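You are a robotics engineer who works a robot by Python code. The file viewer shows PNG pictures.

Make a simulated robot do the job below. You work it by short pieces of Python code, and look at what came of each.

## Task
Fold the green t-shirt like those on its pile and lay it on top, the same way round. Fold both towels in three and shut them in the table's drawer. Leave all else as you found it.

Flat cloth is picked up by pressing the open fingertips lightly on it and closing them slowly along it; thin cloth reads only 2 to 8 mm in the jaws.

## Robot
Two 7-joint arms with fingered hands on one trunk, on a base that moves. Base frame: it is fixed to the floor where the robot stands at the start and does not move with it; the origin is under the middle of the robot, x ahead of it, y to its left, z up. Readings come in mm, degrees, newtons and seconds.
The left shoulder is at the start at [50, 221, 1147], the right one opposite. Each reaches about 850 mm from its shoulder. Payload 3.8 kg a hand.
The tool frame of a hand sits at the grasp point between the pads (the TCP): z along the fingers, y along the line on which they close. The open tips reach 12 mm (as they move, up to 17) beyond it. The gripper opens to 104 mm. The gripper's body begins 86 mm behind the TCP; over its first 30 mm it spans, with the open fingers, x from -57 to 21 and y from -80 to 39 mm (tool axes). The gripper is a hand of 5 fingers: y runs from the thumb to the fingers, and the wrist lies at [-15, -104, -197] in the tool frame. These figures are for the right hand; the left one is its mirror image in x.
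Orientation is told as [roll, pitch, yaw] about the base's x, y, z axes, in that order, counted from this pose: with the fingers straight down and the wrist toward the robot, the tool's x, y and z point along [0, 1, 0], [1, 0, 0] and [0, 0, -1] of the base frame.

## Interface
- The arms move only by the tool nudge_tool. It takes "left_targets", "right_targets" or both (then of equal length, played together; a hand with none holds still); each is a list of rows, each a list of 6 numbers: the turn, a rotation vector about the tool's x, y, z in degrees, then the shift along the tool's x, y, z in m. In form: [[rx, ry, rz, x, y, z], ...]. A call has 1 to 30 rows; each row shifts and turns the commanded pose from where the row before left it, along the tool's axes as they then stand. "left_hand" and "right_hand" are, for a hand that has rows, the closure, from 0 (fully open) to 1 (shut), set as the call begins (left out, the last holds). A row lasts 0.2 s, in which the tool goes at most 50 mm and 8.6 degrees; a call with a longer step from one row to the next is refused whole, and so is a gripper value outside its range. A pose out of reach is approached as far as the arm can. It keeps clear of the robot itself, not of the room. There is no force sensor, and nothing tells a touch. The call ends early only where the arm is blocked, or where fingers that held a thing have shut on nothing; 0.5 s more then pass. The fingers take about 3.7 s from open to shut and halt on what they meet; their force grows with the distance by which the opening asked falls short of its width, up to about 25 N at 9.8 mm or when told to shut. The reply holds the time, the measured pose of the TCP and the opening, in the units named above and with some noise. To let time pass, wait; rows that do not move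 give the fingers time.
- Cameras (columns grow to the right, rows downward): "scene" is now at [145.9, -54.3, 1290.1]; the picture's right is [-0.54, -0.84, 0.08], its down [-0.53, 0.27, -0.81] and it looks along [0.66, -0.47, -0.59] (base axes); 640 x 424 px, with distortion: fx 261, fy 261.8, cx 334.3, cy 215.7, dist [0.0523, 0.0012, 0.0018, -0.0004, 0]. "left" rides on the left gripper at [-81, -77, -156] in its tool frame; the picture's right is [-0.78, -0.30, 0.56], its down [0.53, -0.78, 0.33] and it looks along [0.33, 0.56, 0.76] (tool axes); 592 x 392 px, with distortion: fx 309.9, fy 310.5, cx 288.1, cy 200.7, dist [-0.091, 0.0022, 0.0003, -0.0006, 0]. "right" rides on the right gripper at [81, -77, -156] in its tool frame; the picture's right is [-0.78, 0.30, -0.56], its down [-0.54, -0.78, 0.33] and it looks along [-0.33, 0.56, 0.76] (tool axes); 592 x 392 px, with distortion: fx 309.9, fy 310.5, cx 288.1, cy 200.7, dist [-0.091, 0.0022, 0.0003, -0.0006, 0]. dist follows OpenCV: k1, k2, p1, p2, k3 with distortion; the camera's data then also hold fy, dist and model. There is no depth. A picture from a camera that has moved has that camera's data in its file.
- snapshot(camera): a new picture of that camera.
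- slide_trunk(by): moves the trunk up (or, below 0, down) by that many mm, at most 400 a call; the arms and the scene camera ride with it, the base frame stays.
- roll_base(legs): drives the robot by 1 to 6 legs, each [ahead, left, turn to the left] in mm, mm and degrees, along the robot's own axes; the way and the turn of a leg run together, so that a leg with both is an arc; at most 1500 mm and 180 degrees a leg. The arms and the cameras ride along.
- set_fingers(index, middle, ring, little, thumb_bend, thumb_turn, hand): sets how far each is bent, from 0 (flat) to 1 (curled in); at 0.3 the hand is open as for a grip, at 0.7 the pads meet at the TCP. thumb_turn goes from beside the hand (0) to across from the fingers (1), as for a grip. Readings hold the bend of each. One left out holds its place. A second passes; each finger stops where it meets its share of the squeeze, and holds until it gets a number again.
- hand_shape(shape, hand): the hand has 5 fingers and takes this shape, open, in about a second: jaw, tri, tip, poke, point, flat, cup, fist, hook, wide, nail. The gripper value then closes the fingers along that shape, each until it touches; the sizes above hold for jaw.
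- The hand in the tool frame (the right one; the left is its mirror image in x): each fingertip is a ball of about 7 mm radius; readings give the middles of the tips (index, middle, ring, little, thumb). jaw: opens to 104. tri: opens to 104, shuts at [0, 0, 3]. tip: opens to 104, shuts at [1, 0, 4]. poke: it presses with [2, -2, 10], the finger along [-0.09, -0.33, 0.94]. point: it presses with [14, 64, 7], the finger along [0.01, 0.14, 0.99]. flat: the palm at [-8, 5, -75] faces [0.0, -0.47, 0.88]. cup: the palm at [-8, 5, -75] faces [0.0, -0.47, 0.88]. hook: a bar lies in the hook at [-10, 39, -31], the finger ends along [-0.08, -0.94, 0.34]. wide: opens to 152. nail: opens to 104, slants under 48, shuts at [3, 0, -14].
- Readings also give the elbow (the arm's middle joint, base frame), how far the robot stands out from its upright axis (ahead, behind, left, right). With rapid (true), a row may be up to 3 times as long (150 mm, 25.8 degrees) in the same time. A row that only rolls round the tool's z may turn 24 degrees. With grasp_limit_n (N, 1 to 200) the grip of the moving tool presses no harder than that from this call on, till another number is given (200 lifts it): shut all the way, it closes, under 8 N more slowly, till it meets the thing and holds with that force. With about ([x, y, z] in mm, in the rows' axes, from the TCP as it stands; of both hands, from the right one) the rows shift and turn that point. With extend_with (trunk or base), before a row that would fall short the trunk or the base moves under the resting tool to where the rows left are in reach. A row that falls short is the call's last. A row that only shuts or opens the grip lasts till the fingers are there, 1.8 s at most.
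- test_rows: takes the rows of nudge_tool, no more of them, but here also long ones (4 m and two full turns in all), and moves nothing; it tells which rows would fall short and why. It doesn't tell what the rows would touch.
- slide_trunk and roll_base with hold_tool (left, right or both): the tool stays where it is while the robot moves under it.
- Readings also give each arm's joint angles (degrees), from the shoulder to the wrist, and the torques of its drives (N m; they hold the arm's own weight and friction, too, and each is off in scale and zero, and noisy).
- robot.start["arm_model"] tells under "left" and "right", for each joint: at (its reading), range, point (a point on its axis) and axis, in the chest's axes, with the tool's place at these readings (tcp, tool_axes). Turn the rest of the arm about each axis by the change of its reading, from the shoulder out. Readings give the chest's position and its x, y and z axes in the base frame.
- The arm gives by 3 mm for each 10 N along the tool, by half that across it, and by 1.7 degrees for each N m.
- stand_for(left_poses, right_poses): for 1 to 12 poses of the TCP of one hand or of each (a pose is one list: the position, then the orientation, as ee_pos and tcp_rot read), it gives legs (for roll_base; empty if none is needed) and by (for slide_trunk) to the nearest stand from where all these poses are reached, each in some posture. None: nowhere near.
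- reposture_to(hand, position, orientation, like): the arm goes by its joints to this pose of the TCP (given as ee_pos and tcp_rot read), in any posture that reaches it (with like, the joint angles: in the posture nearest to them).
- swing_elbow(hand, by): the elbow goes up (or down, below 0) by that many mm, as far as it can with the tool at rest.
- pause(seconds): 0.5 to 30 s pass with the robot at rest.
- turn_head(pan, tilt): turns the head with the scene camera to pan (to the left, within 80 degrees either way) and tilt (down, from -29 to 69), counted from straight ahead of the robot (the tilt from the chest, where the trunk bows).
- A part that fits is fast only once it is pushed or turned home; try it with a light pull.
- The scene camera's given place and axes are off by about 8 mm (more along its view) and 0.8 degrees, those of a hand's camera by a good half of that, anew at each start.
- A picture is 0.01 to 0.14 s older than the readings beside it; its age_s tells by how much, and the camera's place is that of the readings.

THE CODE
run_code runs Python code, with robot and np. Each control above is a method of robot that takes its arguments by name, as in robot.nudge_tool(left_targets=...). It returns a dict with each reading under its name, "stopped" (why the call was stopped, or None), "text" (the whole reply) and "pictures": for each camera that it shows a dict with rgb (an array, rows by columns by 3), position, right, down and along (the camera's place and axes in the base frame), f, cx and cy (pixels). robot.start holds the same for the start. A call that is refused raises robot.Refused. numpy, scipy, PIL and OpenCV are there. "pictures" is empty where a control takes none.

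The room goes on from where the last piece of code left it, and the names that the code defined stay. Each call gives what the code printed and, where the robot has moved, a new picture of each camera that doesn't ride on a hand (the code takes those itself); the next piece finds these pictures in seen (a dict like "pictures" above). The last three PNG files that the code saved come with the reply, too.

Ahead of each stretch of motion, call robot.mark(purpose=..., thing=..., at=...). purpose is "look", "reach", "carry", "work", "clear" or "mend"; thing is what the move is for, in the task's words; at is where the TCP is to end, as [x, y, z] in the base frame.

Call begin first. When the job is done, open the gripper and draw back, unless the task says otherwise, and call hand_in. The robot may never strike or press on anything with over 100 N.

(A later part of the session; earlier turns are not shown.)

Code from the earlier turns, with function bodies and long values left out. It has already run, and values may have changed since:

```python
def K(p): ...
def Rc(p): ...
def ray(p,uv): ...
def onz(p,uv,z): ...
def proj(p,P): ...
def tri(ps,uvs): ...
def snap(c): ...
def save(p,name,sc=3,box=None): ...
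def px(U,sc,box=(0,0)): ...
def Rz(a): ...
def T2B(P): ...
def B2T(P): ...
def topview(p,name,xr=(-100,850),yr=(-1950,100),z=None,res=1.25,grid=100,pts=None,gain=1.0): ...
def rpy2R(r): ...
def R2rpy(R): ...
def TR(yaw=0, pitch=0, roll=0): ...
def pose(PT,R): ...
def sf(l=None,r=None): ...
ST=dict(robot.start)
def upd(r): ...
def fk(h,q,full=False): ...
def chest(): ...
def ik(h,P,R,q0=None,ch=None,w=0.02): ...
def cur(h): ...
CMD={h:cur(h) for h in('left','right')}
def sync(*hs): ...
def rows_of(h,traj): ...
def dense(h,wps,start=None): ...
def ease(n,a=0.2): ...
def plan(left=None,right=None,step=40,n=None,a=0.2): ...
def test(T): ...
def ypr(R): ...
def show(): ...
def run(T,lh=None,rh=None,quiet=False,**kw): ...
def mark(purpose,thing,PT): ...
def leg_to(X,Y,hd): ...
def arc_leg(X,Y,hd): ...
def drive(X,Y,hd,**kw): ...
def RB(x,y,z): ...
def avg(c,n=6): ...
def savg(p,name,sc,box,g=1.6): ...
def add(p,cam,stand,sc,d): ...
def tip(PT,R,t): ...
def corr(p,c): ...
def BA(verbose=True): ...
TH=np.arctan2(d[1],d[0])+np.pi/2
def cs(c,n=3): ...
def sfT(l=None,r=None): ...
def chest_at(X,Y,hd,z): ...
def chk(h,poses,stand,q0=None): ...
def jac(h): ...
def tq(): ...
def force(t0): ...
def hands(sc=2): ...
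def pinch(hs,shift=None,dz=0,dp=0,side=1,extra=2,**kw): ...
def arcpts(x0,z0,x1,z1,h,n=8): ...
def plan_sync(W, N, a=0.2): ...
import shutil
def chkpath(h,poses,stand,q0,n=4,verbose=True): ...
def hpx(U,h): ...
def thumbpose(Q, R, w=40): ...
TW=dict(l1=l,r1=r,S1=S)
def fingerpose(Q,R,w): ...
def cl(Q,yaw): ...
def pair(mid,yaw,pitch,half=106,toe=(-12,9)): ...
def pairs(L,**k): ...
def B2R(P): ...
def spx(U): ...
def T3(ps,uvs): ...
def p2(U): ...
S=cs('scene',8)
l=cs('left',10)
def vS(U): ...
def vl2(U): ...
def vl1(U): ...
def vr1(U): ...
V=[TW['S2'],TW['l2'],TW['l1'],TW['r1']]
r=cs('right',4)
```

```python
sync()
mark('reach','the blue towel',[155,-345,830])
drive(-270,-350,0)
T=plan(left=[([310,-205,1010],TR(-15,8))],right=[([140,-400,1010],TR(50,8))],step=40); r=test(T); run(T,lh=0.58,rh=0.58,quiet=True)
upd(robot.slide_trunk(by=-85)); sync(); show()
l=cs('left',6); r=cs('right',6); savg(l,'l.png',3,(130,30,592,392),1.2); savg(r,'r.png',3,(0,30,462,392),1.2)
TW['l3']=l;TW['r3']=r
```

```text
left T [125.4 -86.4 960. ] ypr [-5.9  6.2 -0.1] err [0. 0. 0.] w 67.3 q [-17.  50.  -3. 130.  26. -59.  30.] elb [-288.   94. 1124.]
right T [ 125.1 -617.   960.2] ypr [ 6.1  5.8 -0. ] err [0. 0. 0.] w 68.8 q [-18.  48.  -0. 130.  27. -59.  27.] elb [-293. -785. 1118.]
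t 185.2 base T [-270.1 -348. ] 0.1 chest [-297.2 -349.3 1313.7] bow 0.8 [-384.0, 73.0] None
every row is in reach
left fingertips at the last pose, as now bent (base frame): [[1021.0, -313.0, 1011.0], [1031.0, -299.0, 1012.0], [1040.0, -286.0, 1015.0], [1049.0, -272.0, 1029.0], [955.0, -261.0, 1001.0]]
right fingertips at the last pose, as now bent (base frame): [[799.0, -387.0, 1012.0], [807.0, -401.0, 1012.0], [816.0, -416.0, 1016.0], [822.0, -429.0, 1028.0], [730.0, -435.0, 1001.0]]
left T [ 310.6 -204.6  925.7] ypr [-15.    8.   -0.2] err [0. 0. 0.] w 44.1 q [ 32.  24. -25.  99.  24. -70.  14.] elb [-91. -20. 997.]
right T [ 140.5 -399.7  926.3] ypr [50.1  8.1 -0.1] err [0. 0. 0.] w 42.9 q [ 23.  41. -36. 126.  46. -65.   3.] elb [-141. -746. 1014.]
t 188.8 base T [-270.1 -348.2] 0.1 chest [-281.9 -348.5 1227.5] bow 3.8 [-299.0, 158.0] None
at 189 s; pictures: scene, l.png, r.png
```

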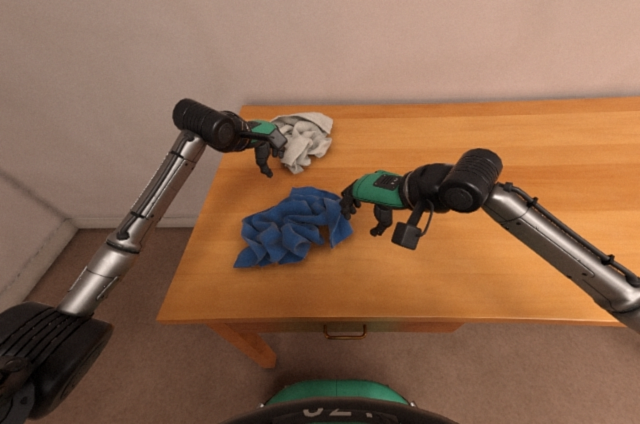

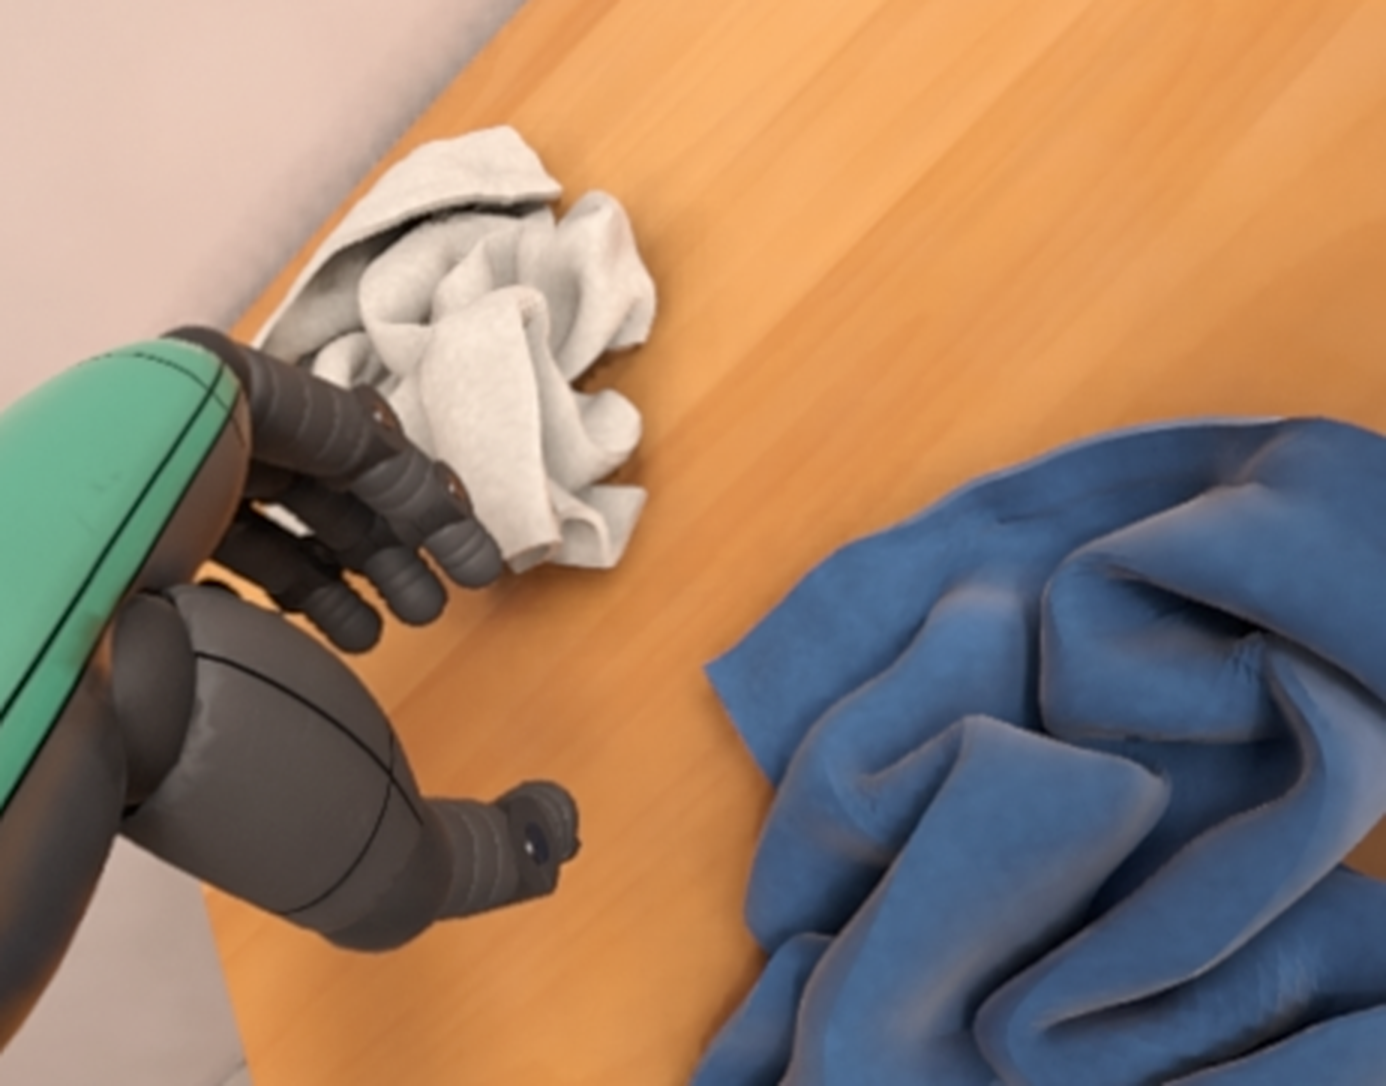

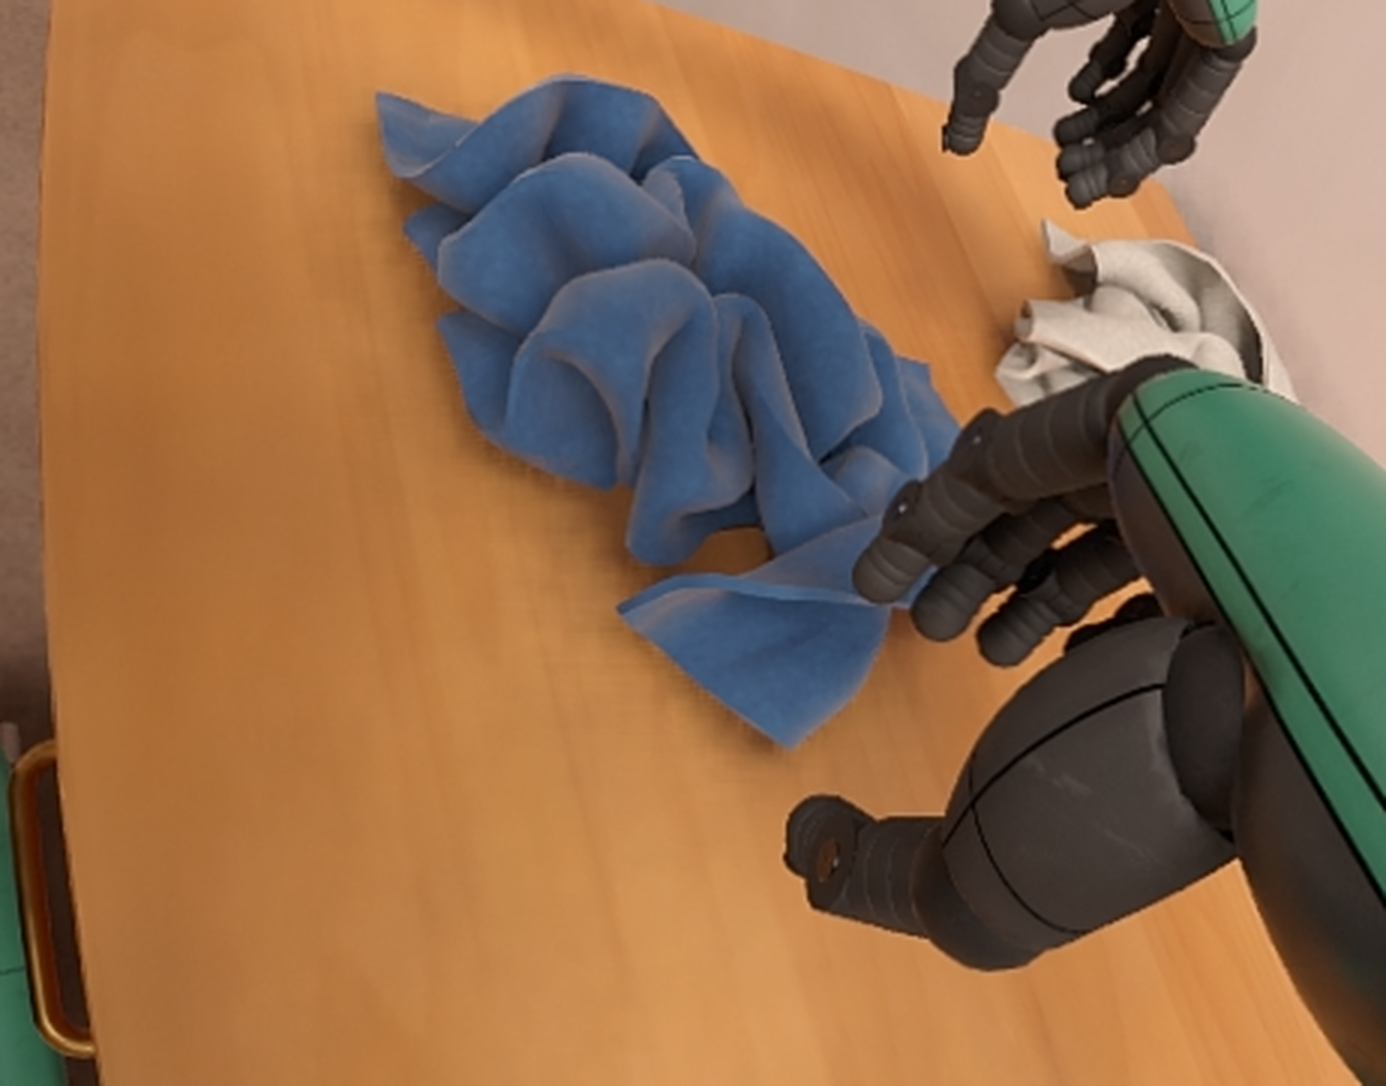

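```python
def v3(U,h): return px(U,3,(130,30) if h=='l' else (0,30))
print('C',T3([TW['S2'],TW['l3'],TW['r3']],[vS((1030,568)),v3((706,667),'l'),v3((930,364),'r')]))
print('Bp',T3([TW['S2'],TW['l2'],TW['r3'],TW['r1']],[vS((1225,915)),vl2((1210,580)),v3((617,608),'r'),vr1((100,503))]))
print('pleat',T3([TW['S2'],TW['l2'],TW['r3']],[vS((1172,897)),vl2((1040,650)),v3((655,562),'r')]))
print('A',T3([TW['S2'],TW['l2'],TW['r3']],[vS((652,1024)),vl2((320,1515)),v3((377,94),'r')]))
_=topview(TW['r3'],'t.png',z=822,xr=(90,290),yr=(-430,-230),res=0.25,grid=20,gain=1.4)
Rg=TR(-48,2)
T=plan_sync({'left':[([325,-130,950],TR(0,8)),([330,-110,960],TR(5,8))],'right':[([145,-375,890],TR(5,5)),([157,-345,872],Rg)]},16); r=test(T)
```

```text
C (array([ 345.1, -230.1,  810.4]), [1.4, 1.3, 2.4])
Bp (array([ 143.4, -339.7,  825.1]), [0.5, 1.7, 0.3, 1.7])
pleat (array([ 166.2, -317.9,  807.3]), [4.3, 2.3, 4.8])
A (array([ 108.8, -121.6,  804.4]), [1.1, 0.4, 1.5])
every row is in reach
left fingertips at the last pose, as now bent (base frame): [[1066.0, -214.0, 960.0], [1070.0, -198.0, 959.0], [1073.0, -182.0, 963.0], [1077.0, -168.0, 976.0], [1011.0, -194.0, 952.0]]
right fingertips at the last pose, as now bent (base frame): [[816.0, -392.0, 868.0], [800.0, -398.0, 868.0], [785.0, -406.0, 872.0], [771.0, -412.0, 884.0], [787.0, -340.0, 867.0]]
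at 189 s; pictures: scene, t.png
```

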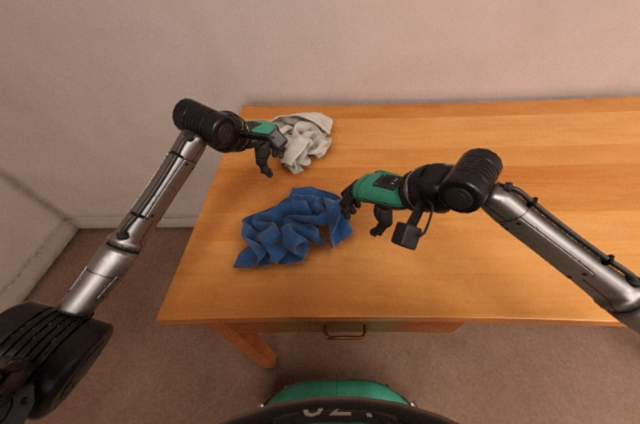

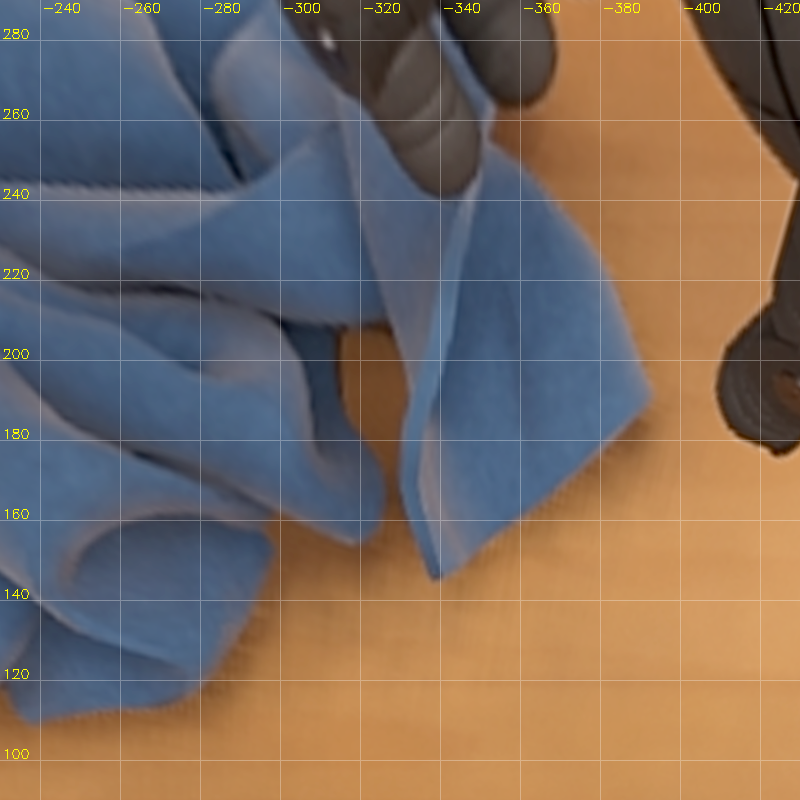

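```python
T=plan_sync({'left':[([325,-130,950],TR(0,8)),([330,-110,960],TR(5,8)),([330,-108,960],TR(5,8)),([330,-106,960],TR(5,8))],'right':[([147,-375,892],TR(5,5)),([160,-345,872],Rg),([161,-344,845],Rg),([161,-344,817],Rg)]},20,a=0.25)
run(T,rh=0.62)
_=hands()
```

```text
left T [ 329.7 -106.7  959.3] ypr [5.1 7.9 0.2] err [-0.3 -0.7 -0.7] w 44.1 q [ 34.  27. -18.  99.  17. -77.  25.] elb [ -86.   -3. 1009.]
right T [ 160.2 -344.4  815.1] ypr [-47.7   1.9  -0.4] err [-0.8 -0.4 -1.9] w 39.5 q [  28.   -0.  -56.   89.  -20. -110.   94.] elb [-106. -543.  966.]
t 193.3 base T [-270.2 -348.2] 0.1 chest [-281.8 -348.3 1227.5] bow 3.8 [-299.0, 158.0] None
at 193 s; pictures: scene, h.png
```

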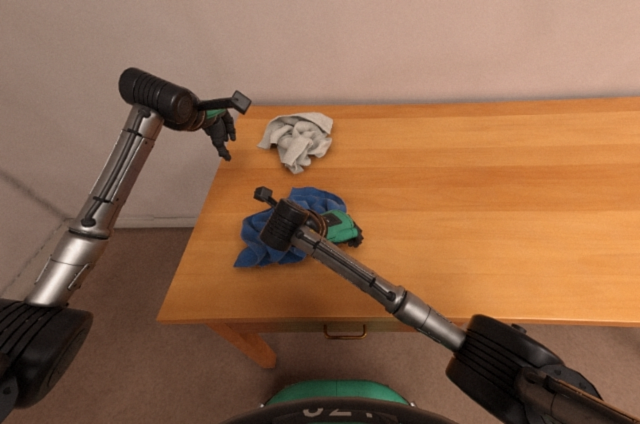

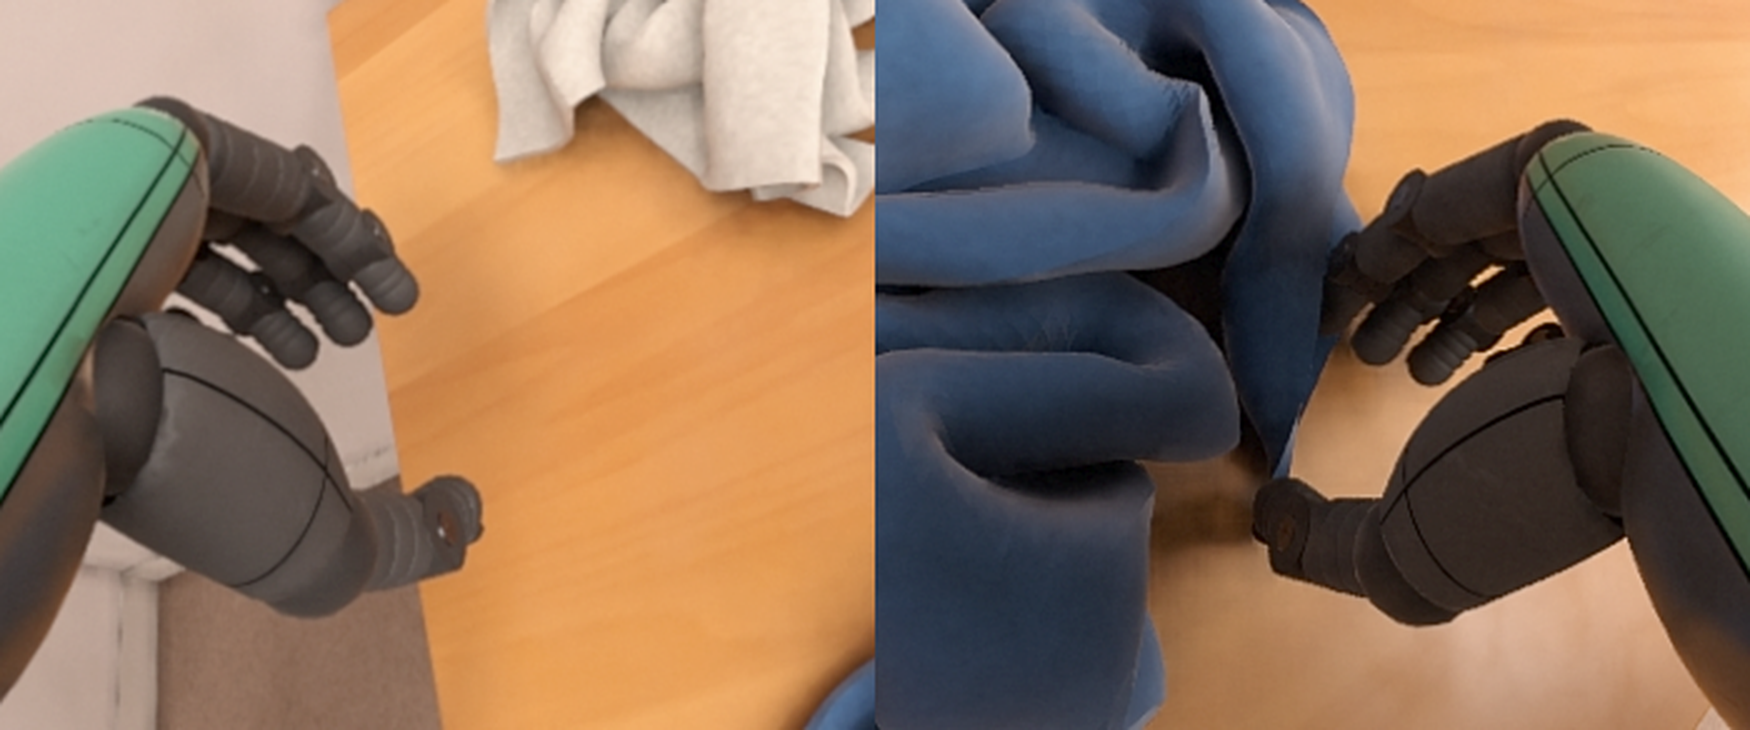

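```python
sync('right'); P,R=CMD['right']; x=Rz(-TH)@R[:,0]
T={'right':[(P+x*5*min(1,max(0,(i-1)/4)),R) for i in range(10)]}; run(T,rh=1,quiet=True); print(ST['right_fingertips'])
P,R=CMD['right']
T=plan(right=[(P+[0,-2,15],R),(P+[2,-14,45],TR(-35,2))],step=14); run(T)
r=cs('right',3); savg(r,'r.png',3,(0,30,462,392),1.6)
```

```text
[[6.0, -2.4, 2.7], [-10.1, 0.4, 5.0], [-27.2, 0.0, 0.5], [-42.1, 1.6, -12.2], [-1.7, -0.5, 0.8]]
left T [ 329.9 -106.5  959.4] ypr [5.1 7.8 0.2] err [-0.1 -0.5 -0.6] w 44.1 q [ 34.  27. -18.  99.  17. -77.  25.] elb [ -86.   -3. 1009.]
right T [ 165.9 -354.5  860.2] ypr [-35.1   2.1   0.1] err [-0.   0.5  0.1] w 0.0 q [  30.    6.  -55.  101.  -16. -109.   82.] elb [ -99. -575.  968.]
t 199.1 base T [-270.2 -348.2] 0.1 chest [-281.7 -348.6 1227.5] bow 3.8 [-299.0, 158.0] None
at 199 s; pictures: scene, r.png
```

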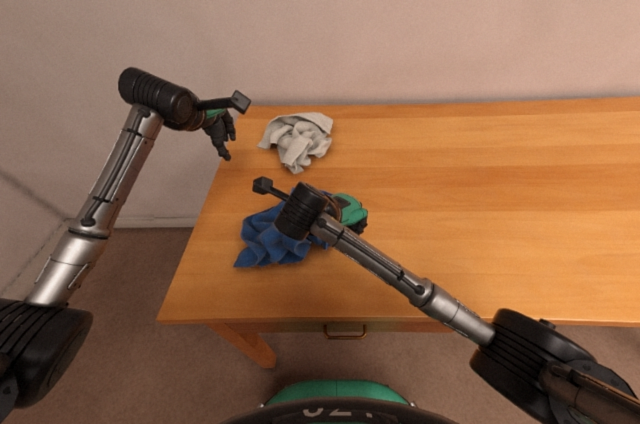

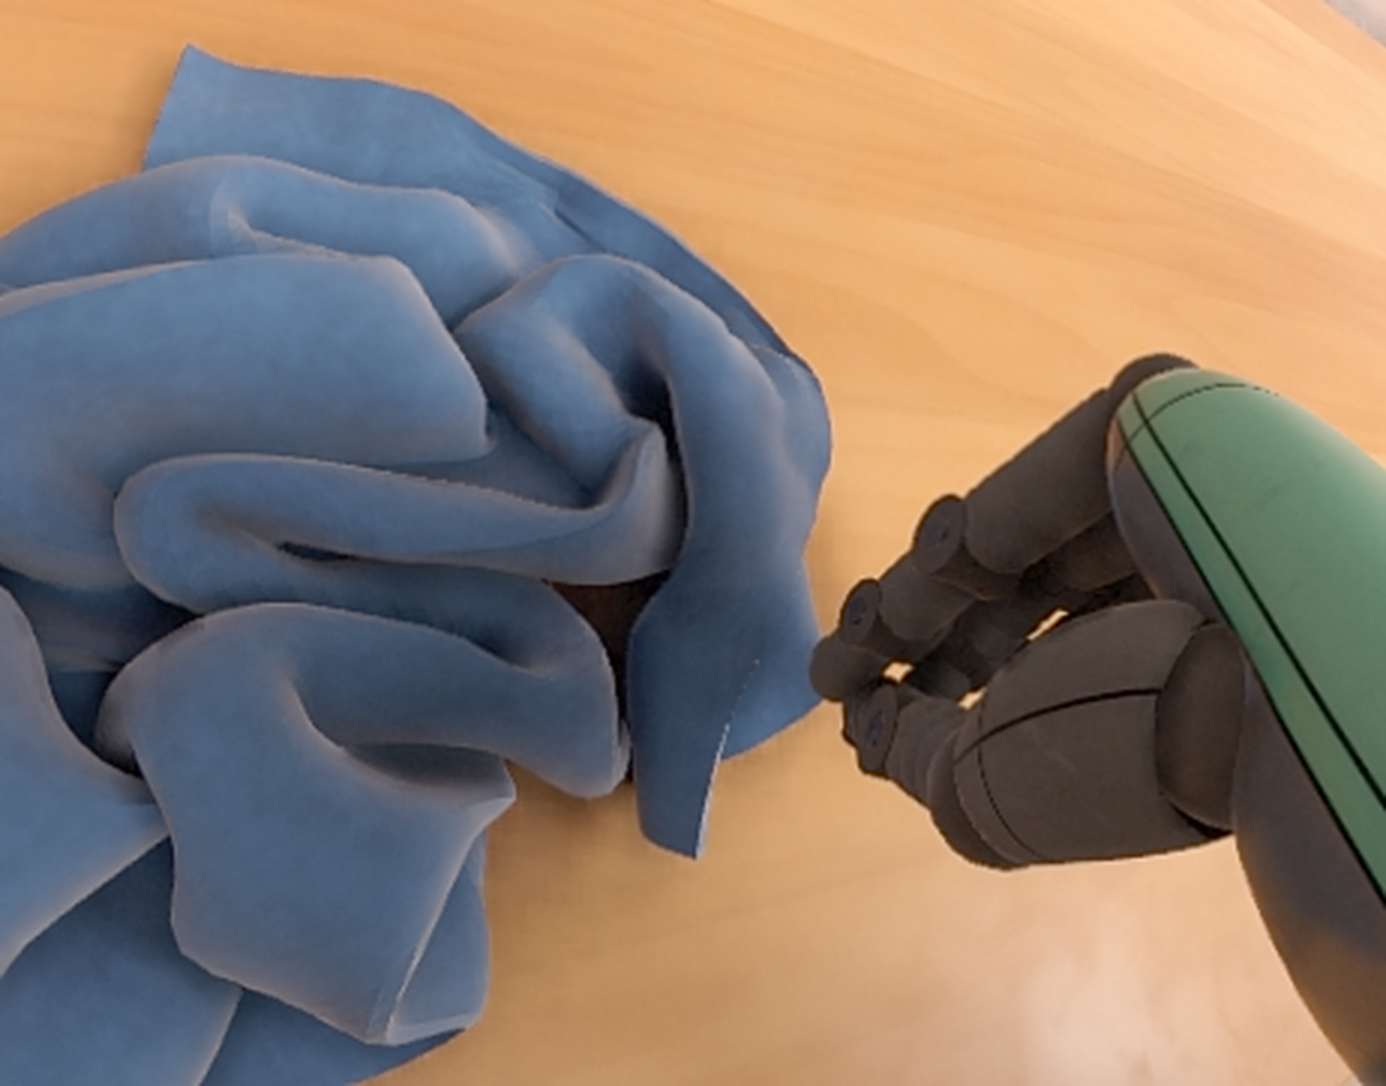

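```python
r4=r; sync()
mark('mend','the blue towel',[160,-335,820])
T=plan_sync({'left':[([330,-160,950],TR(0,8)),([330,-200,925],TR(-8,6))],'right':[([160,-365,885],TR(25,8)),([160,-360,875],TR(80,12))]},18); r=test(T); run(T,rh=0.63)
r=cs('right',4); S=cs('scene',4); savg(r,'r.png',3,(0,30,462,392),1.4)
_=topview(r,'t.png',z=822,xr=(90,290),yr=(-430,-230),res=0.25,grid=20,gain=1.4)
_=topview(r4,'a.png',z=822,xr=(90,290),yr=(-430,-230),res=0.25,grid=20,gain=1.6)
```

```text
every row is in reach
left fingertips at the last pose, as now bent (base frame): [[1033.0, -305.0, 925.0], [1041.0, -290.0, 924.0], [1048.0, -275.0, 927.0], [1055.0, -262.0, 941.0], [984.0, -273.0, 919.0]]
right fingertips at the last pose, as now bent (base frame): [[792.0, -375.0, 872.0], [810.0, -384.0, 872.0], [823.0, -393.0, 876.0], [835.0, -400.0, 888.0], [798.0, -385.0, 874.0]]
left T [ 330.7 -199.9  924.9] ypr [-7.8  6.   0.3] err [ 0.7  0.1 -0.1] w 44.1 q [ 36.  20. -26.  94.  18. -73.  19.] elb [ -74.  -37. 1003.]
right T [ 160.6 -360.1  875.4] ypr [79.8 12.1  0.1] err [ 0.6 -0.1  0.4] w 39.9 q [ 47.  43. -63. 103.  85. -48. -39.] elb [ -72. -747. 1065.]
t 203.2 base T [-270.2 -348.2] 0.1 chest [-281.5 -348.4 1227.3] bow 3.9 [-299.0, 158.0] None
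at 203 s; pictures: scene, r.png, t.png, a.png
```

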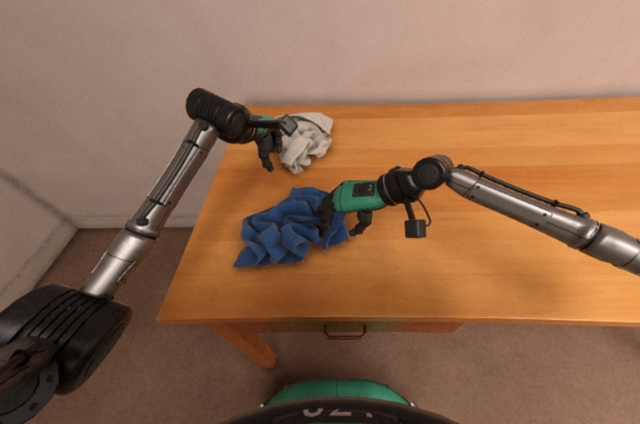

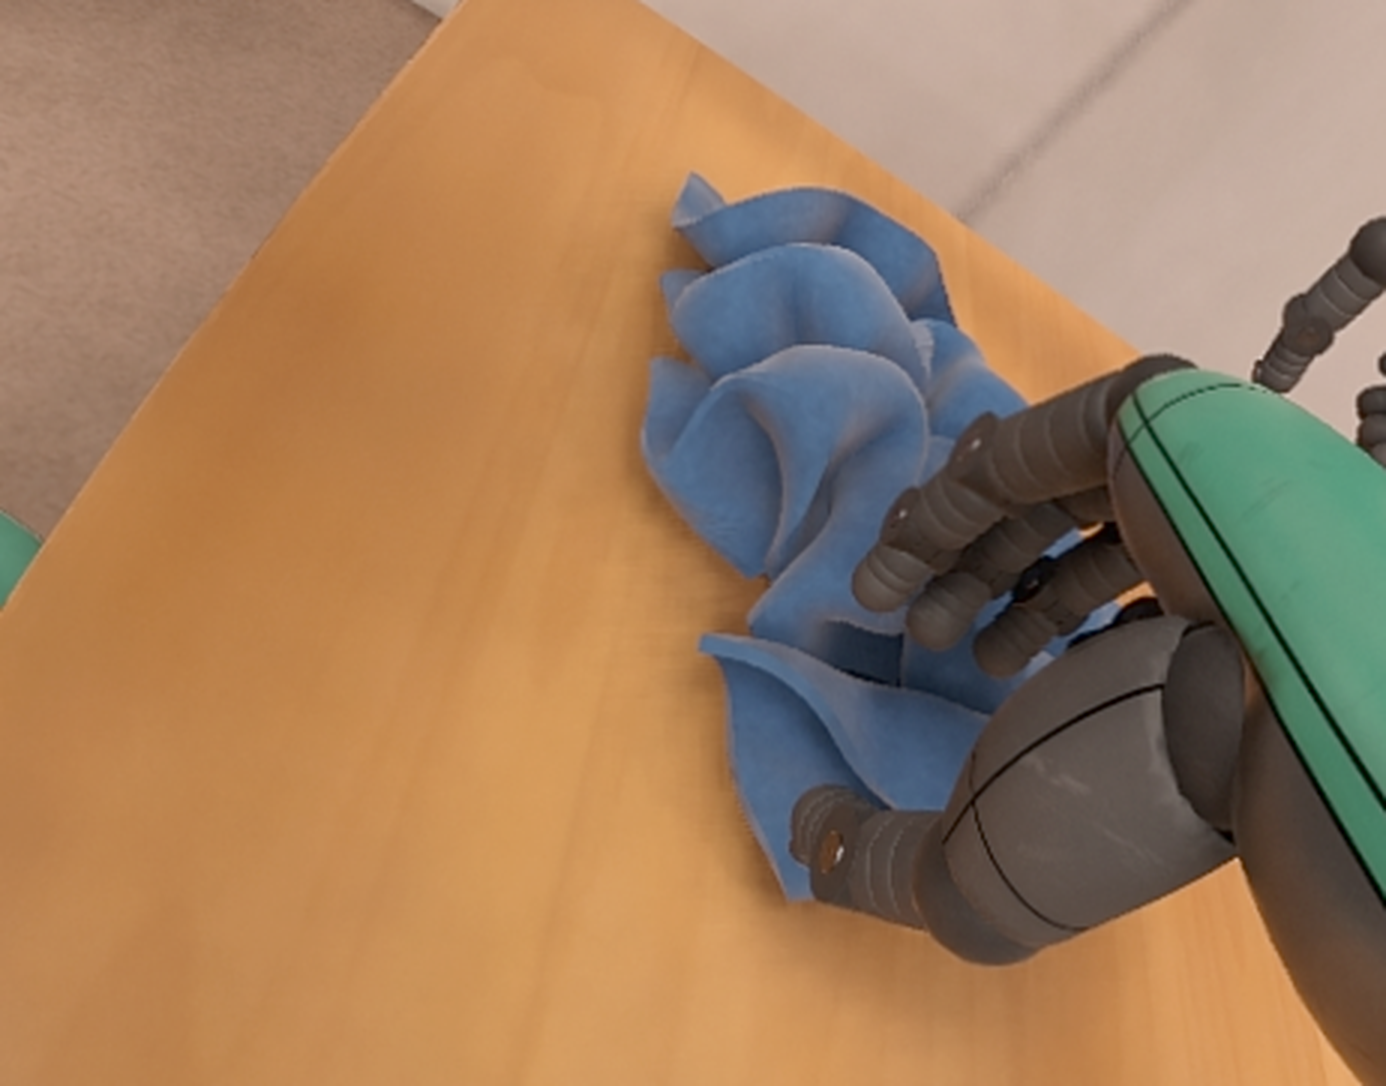

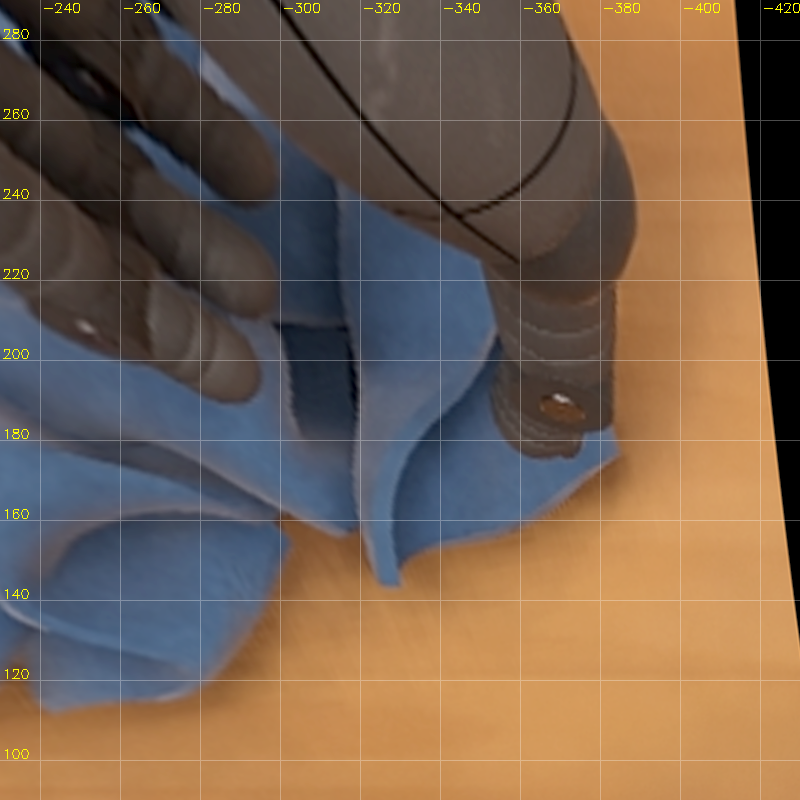

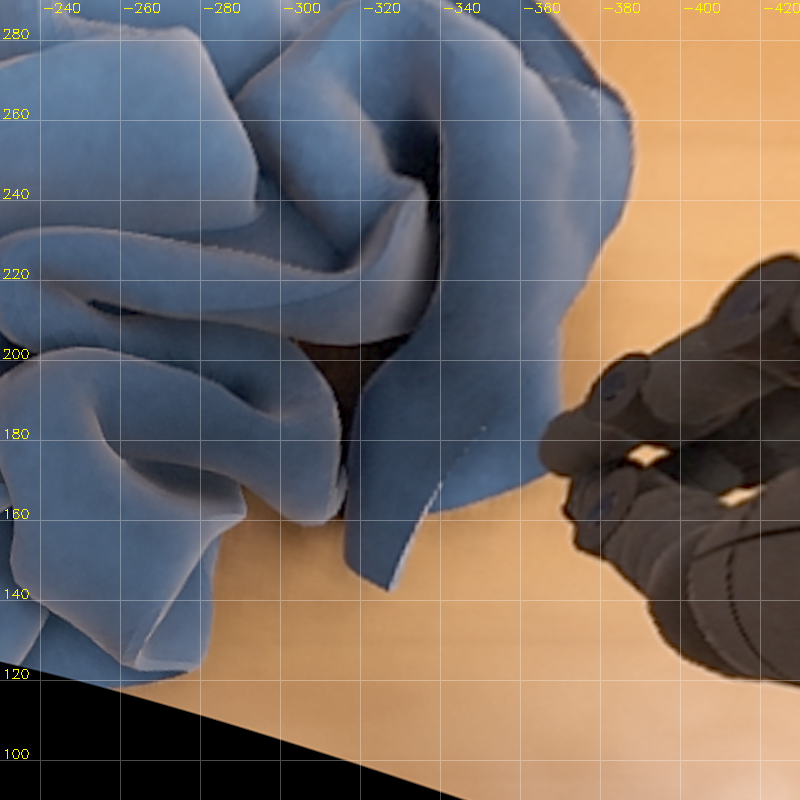

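```python
sync('right')
Rg=TR(84,2)
T=plan(right=[([163,-333,850],Rg),([163,-331,820],Rg)],step=14,a=0.4); run(T,rh=0.73)
_=hands(); shutil.copy('h.png','h0.png')
pinch(['right'],side=0.4,extra=3,quiet=True); print(ST['right_fingertips'])
P,R=CMD['right']
T=plan(right=[(P+[0,-2,15],R),(P+[2,-18,45],R)],step=14); run(T)
r=cs('right',3); savg(r,'r.png',3,(0,30,462,392),1.4)
```

```text
left T [ 330.7 -199.8  925.1] ypr [-7.8  6.1  0.3] err [0.7 0.2 0.1] w 44.1 q [ 36.  20. -26.  94.  18. -73.  19.] elb [ -74.  -37. 1003.]
right T [ 162.7 -331.   820.6] ypr [83.9  2.2 -0.2] err [-0.3  0.   0.6] w 26.6 q [ 51.  31. -70.  92.  76. -53. -37.] elb [ -42. -698. 1052.]
t 204.9 base T [-270.2 -348.2] 0.1 chest [-281.6 -348.5 1227.3] bow 3.9 [-299.0, 158.0] None
[[5.7, 4.7, 4.7], [-12.4, 4.1, 5.0], [-27.7, 0.1, -0.2], [-43.4, 0.7, -12.8], [0.5, -8.4, 4.3]]
left T [ 329.8 -199.7  925.1] ypr [-7.8  6.1  0.3] err [-0.2  0.3  0.1] w 44.1 q [ 36.  20. -26.  94.  18. -73.  19.] elb [ -74.  -37. 1003.]
right T [ 165.  -345.   865.2] ypr [83.9  2.2 -0.3] err [-0.5 -0.3  0.2] w 0.0 q [ 54.  35. -68.  97.  79. -56. -34.] elb [ -38. -715. 1071.]
t 209.3 base T [-270.2 -348.2] 0.1 chest [-281.6 -348.5 1227.7] bow 3.8 [-299.0, 158.0] None
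at 209 s; pictures: scene, h.png, h0.png, r.png
```

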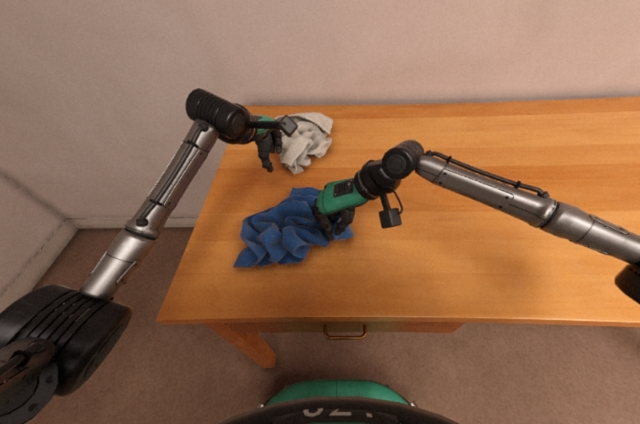

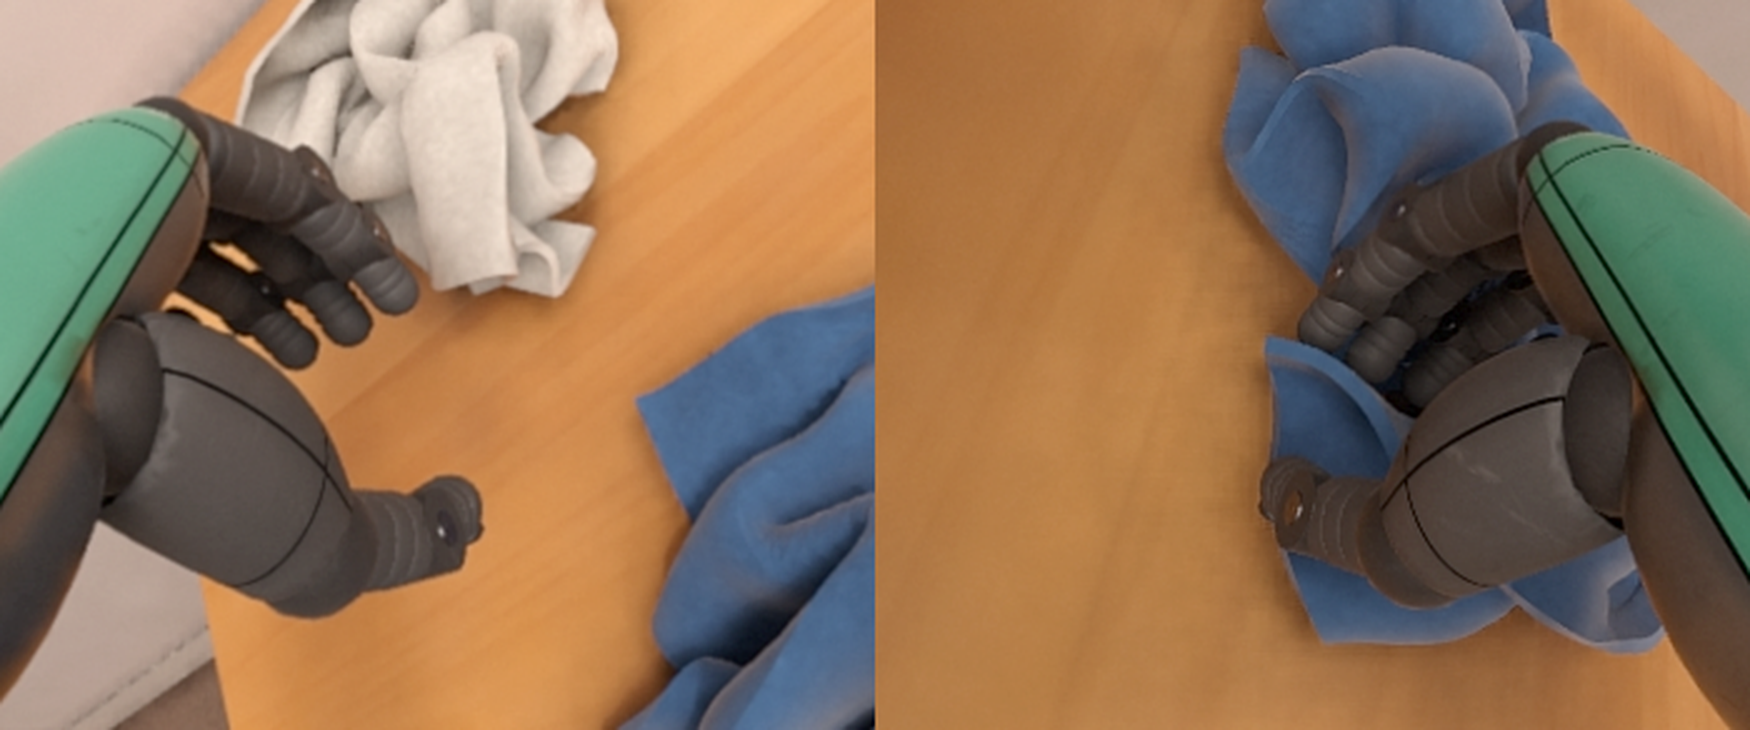

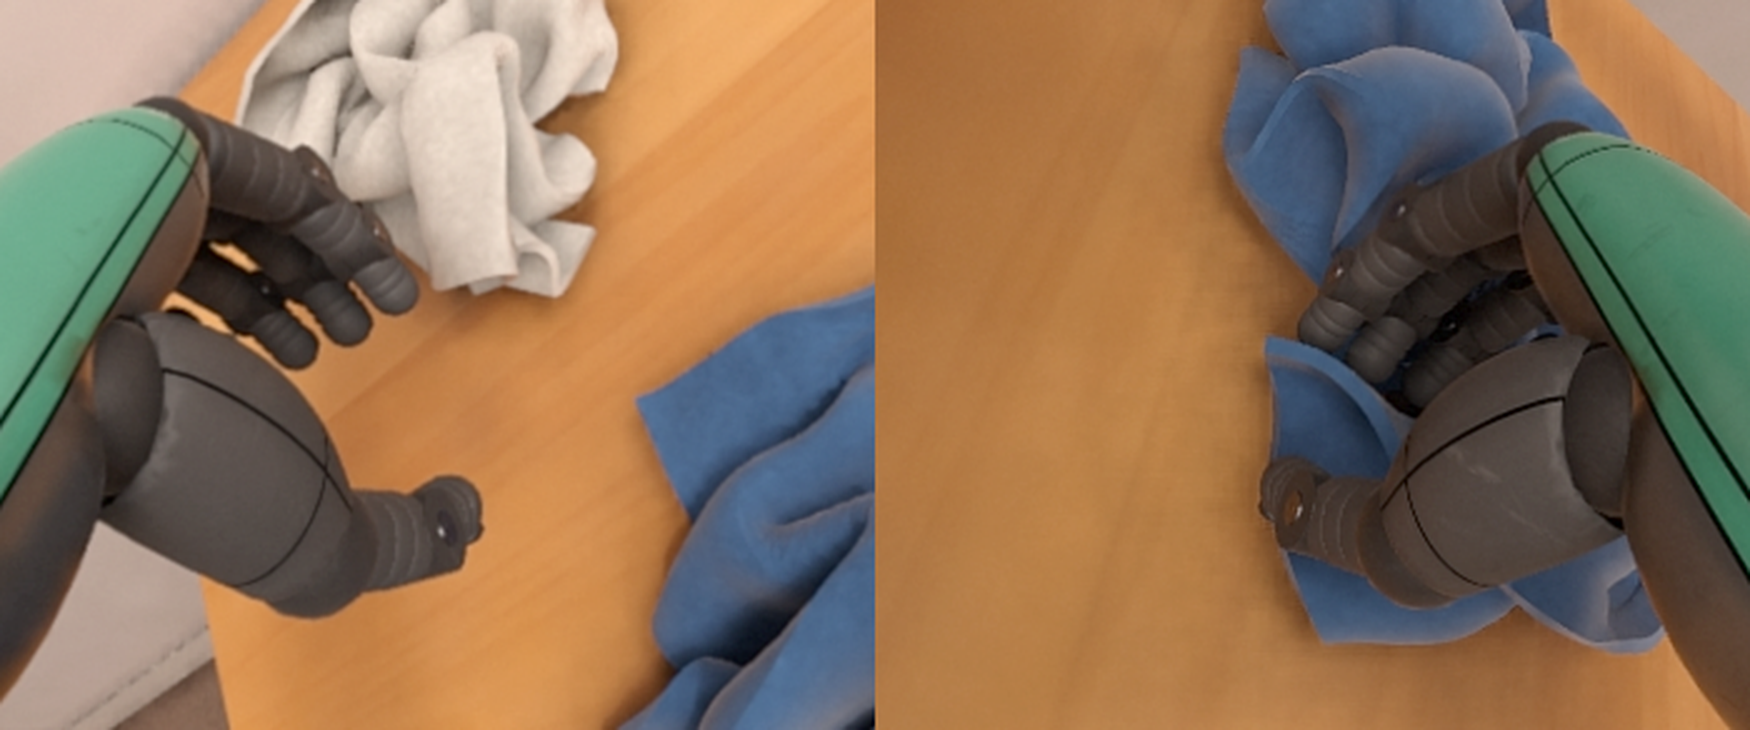

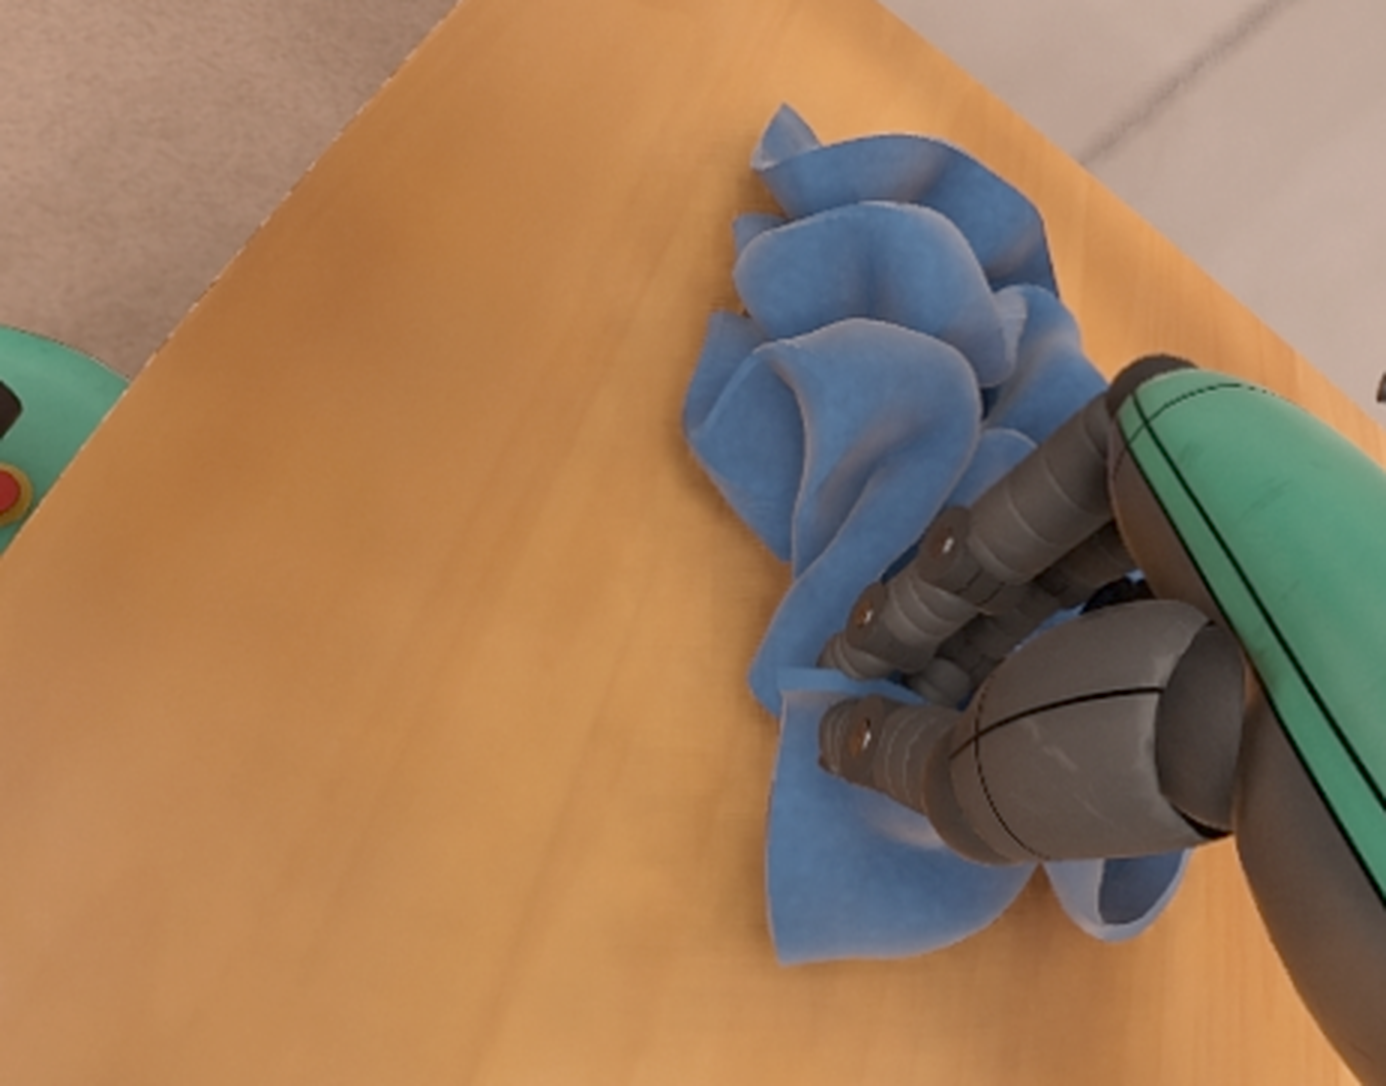

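```python
sync()
mark('reach','the blue towel',[342,-246,813])
T=plan_sync({'left':[([338,-235,880],TR(-2,2)),([342,-246,845],TR(0,-3))],'right':[([150,-368,872],TR(78,3)),([140,-380,875],TR(72,4))]},8); r=test(T); run(T,lh=0.7)
l=cs('left',3); savg(l,'l.png',3,(130,30,592,392),1.3)
_=topview(l,'t.png',z=808,xr=(250,420),yr=(-340,-170),res=0.22,grid=20,gain=1.3)
```

```text
every row is in reach
left fingertips at the last pose, as now bent (base frame): [[1031.0, -350.0, 841.0], [1037.0, -334.0, 840.0], [1042.0, -319.0, 843.0], [1050.0, -305.0, 855.0], [978.0, -325.0, 844.0]]
right fingertips at the last pose, as now bent (base frame): [[770.0, -387.0, 870.0], [784.0, -398.0, 870.0], [794.0, -411.0, 875.0], [806.0, -420.0, 887.0], [767.0, -401.0, 870.0]]
left T [ 342.4 -247.1  845. ] ypr [-0.1 -2.8 -0.3] err [ 0.4 -1.1  0. ] w 32.3 q [ 42.  12. -34.  74.  13. -71.  30.] elb [ -46.  -84. 1012.]
right T [ 140.2 -380.1  874.6] ypr [72.2  3.7 -0.2] err [ 0.2 -0.1 -0.4] w 0.0 q [ 49.  46. -66. 111.  70. -51. -18.] elb [ -76. -762. 1078.]
t 211.3 base T [-270.2 -348.2] 0.1 chest [-281.6 -348.6 1227.8] bow 3.8 [-299.0, 158.0] None
at 211 s; pictures: scene, l.png, t.png
```

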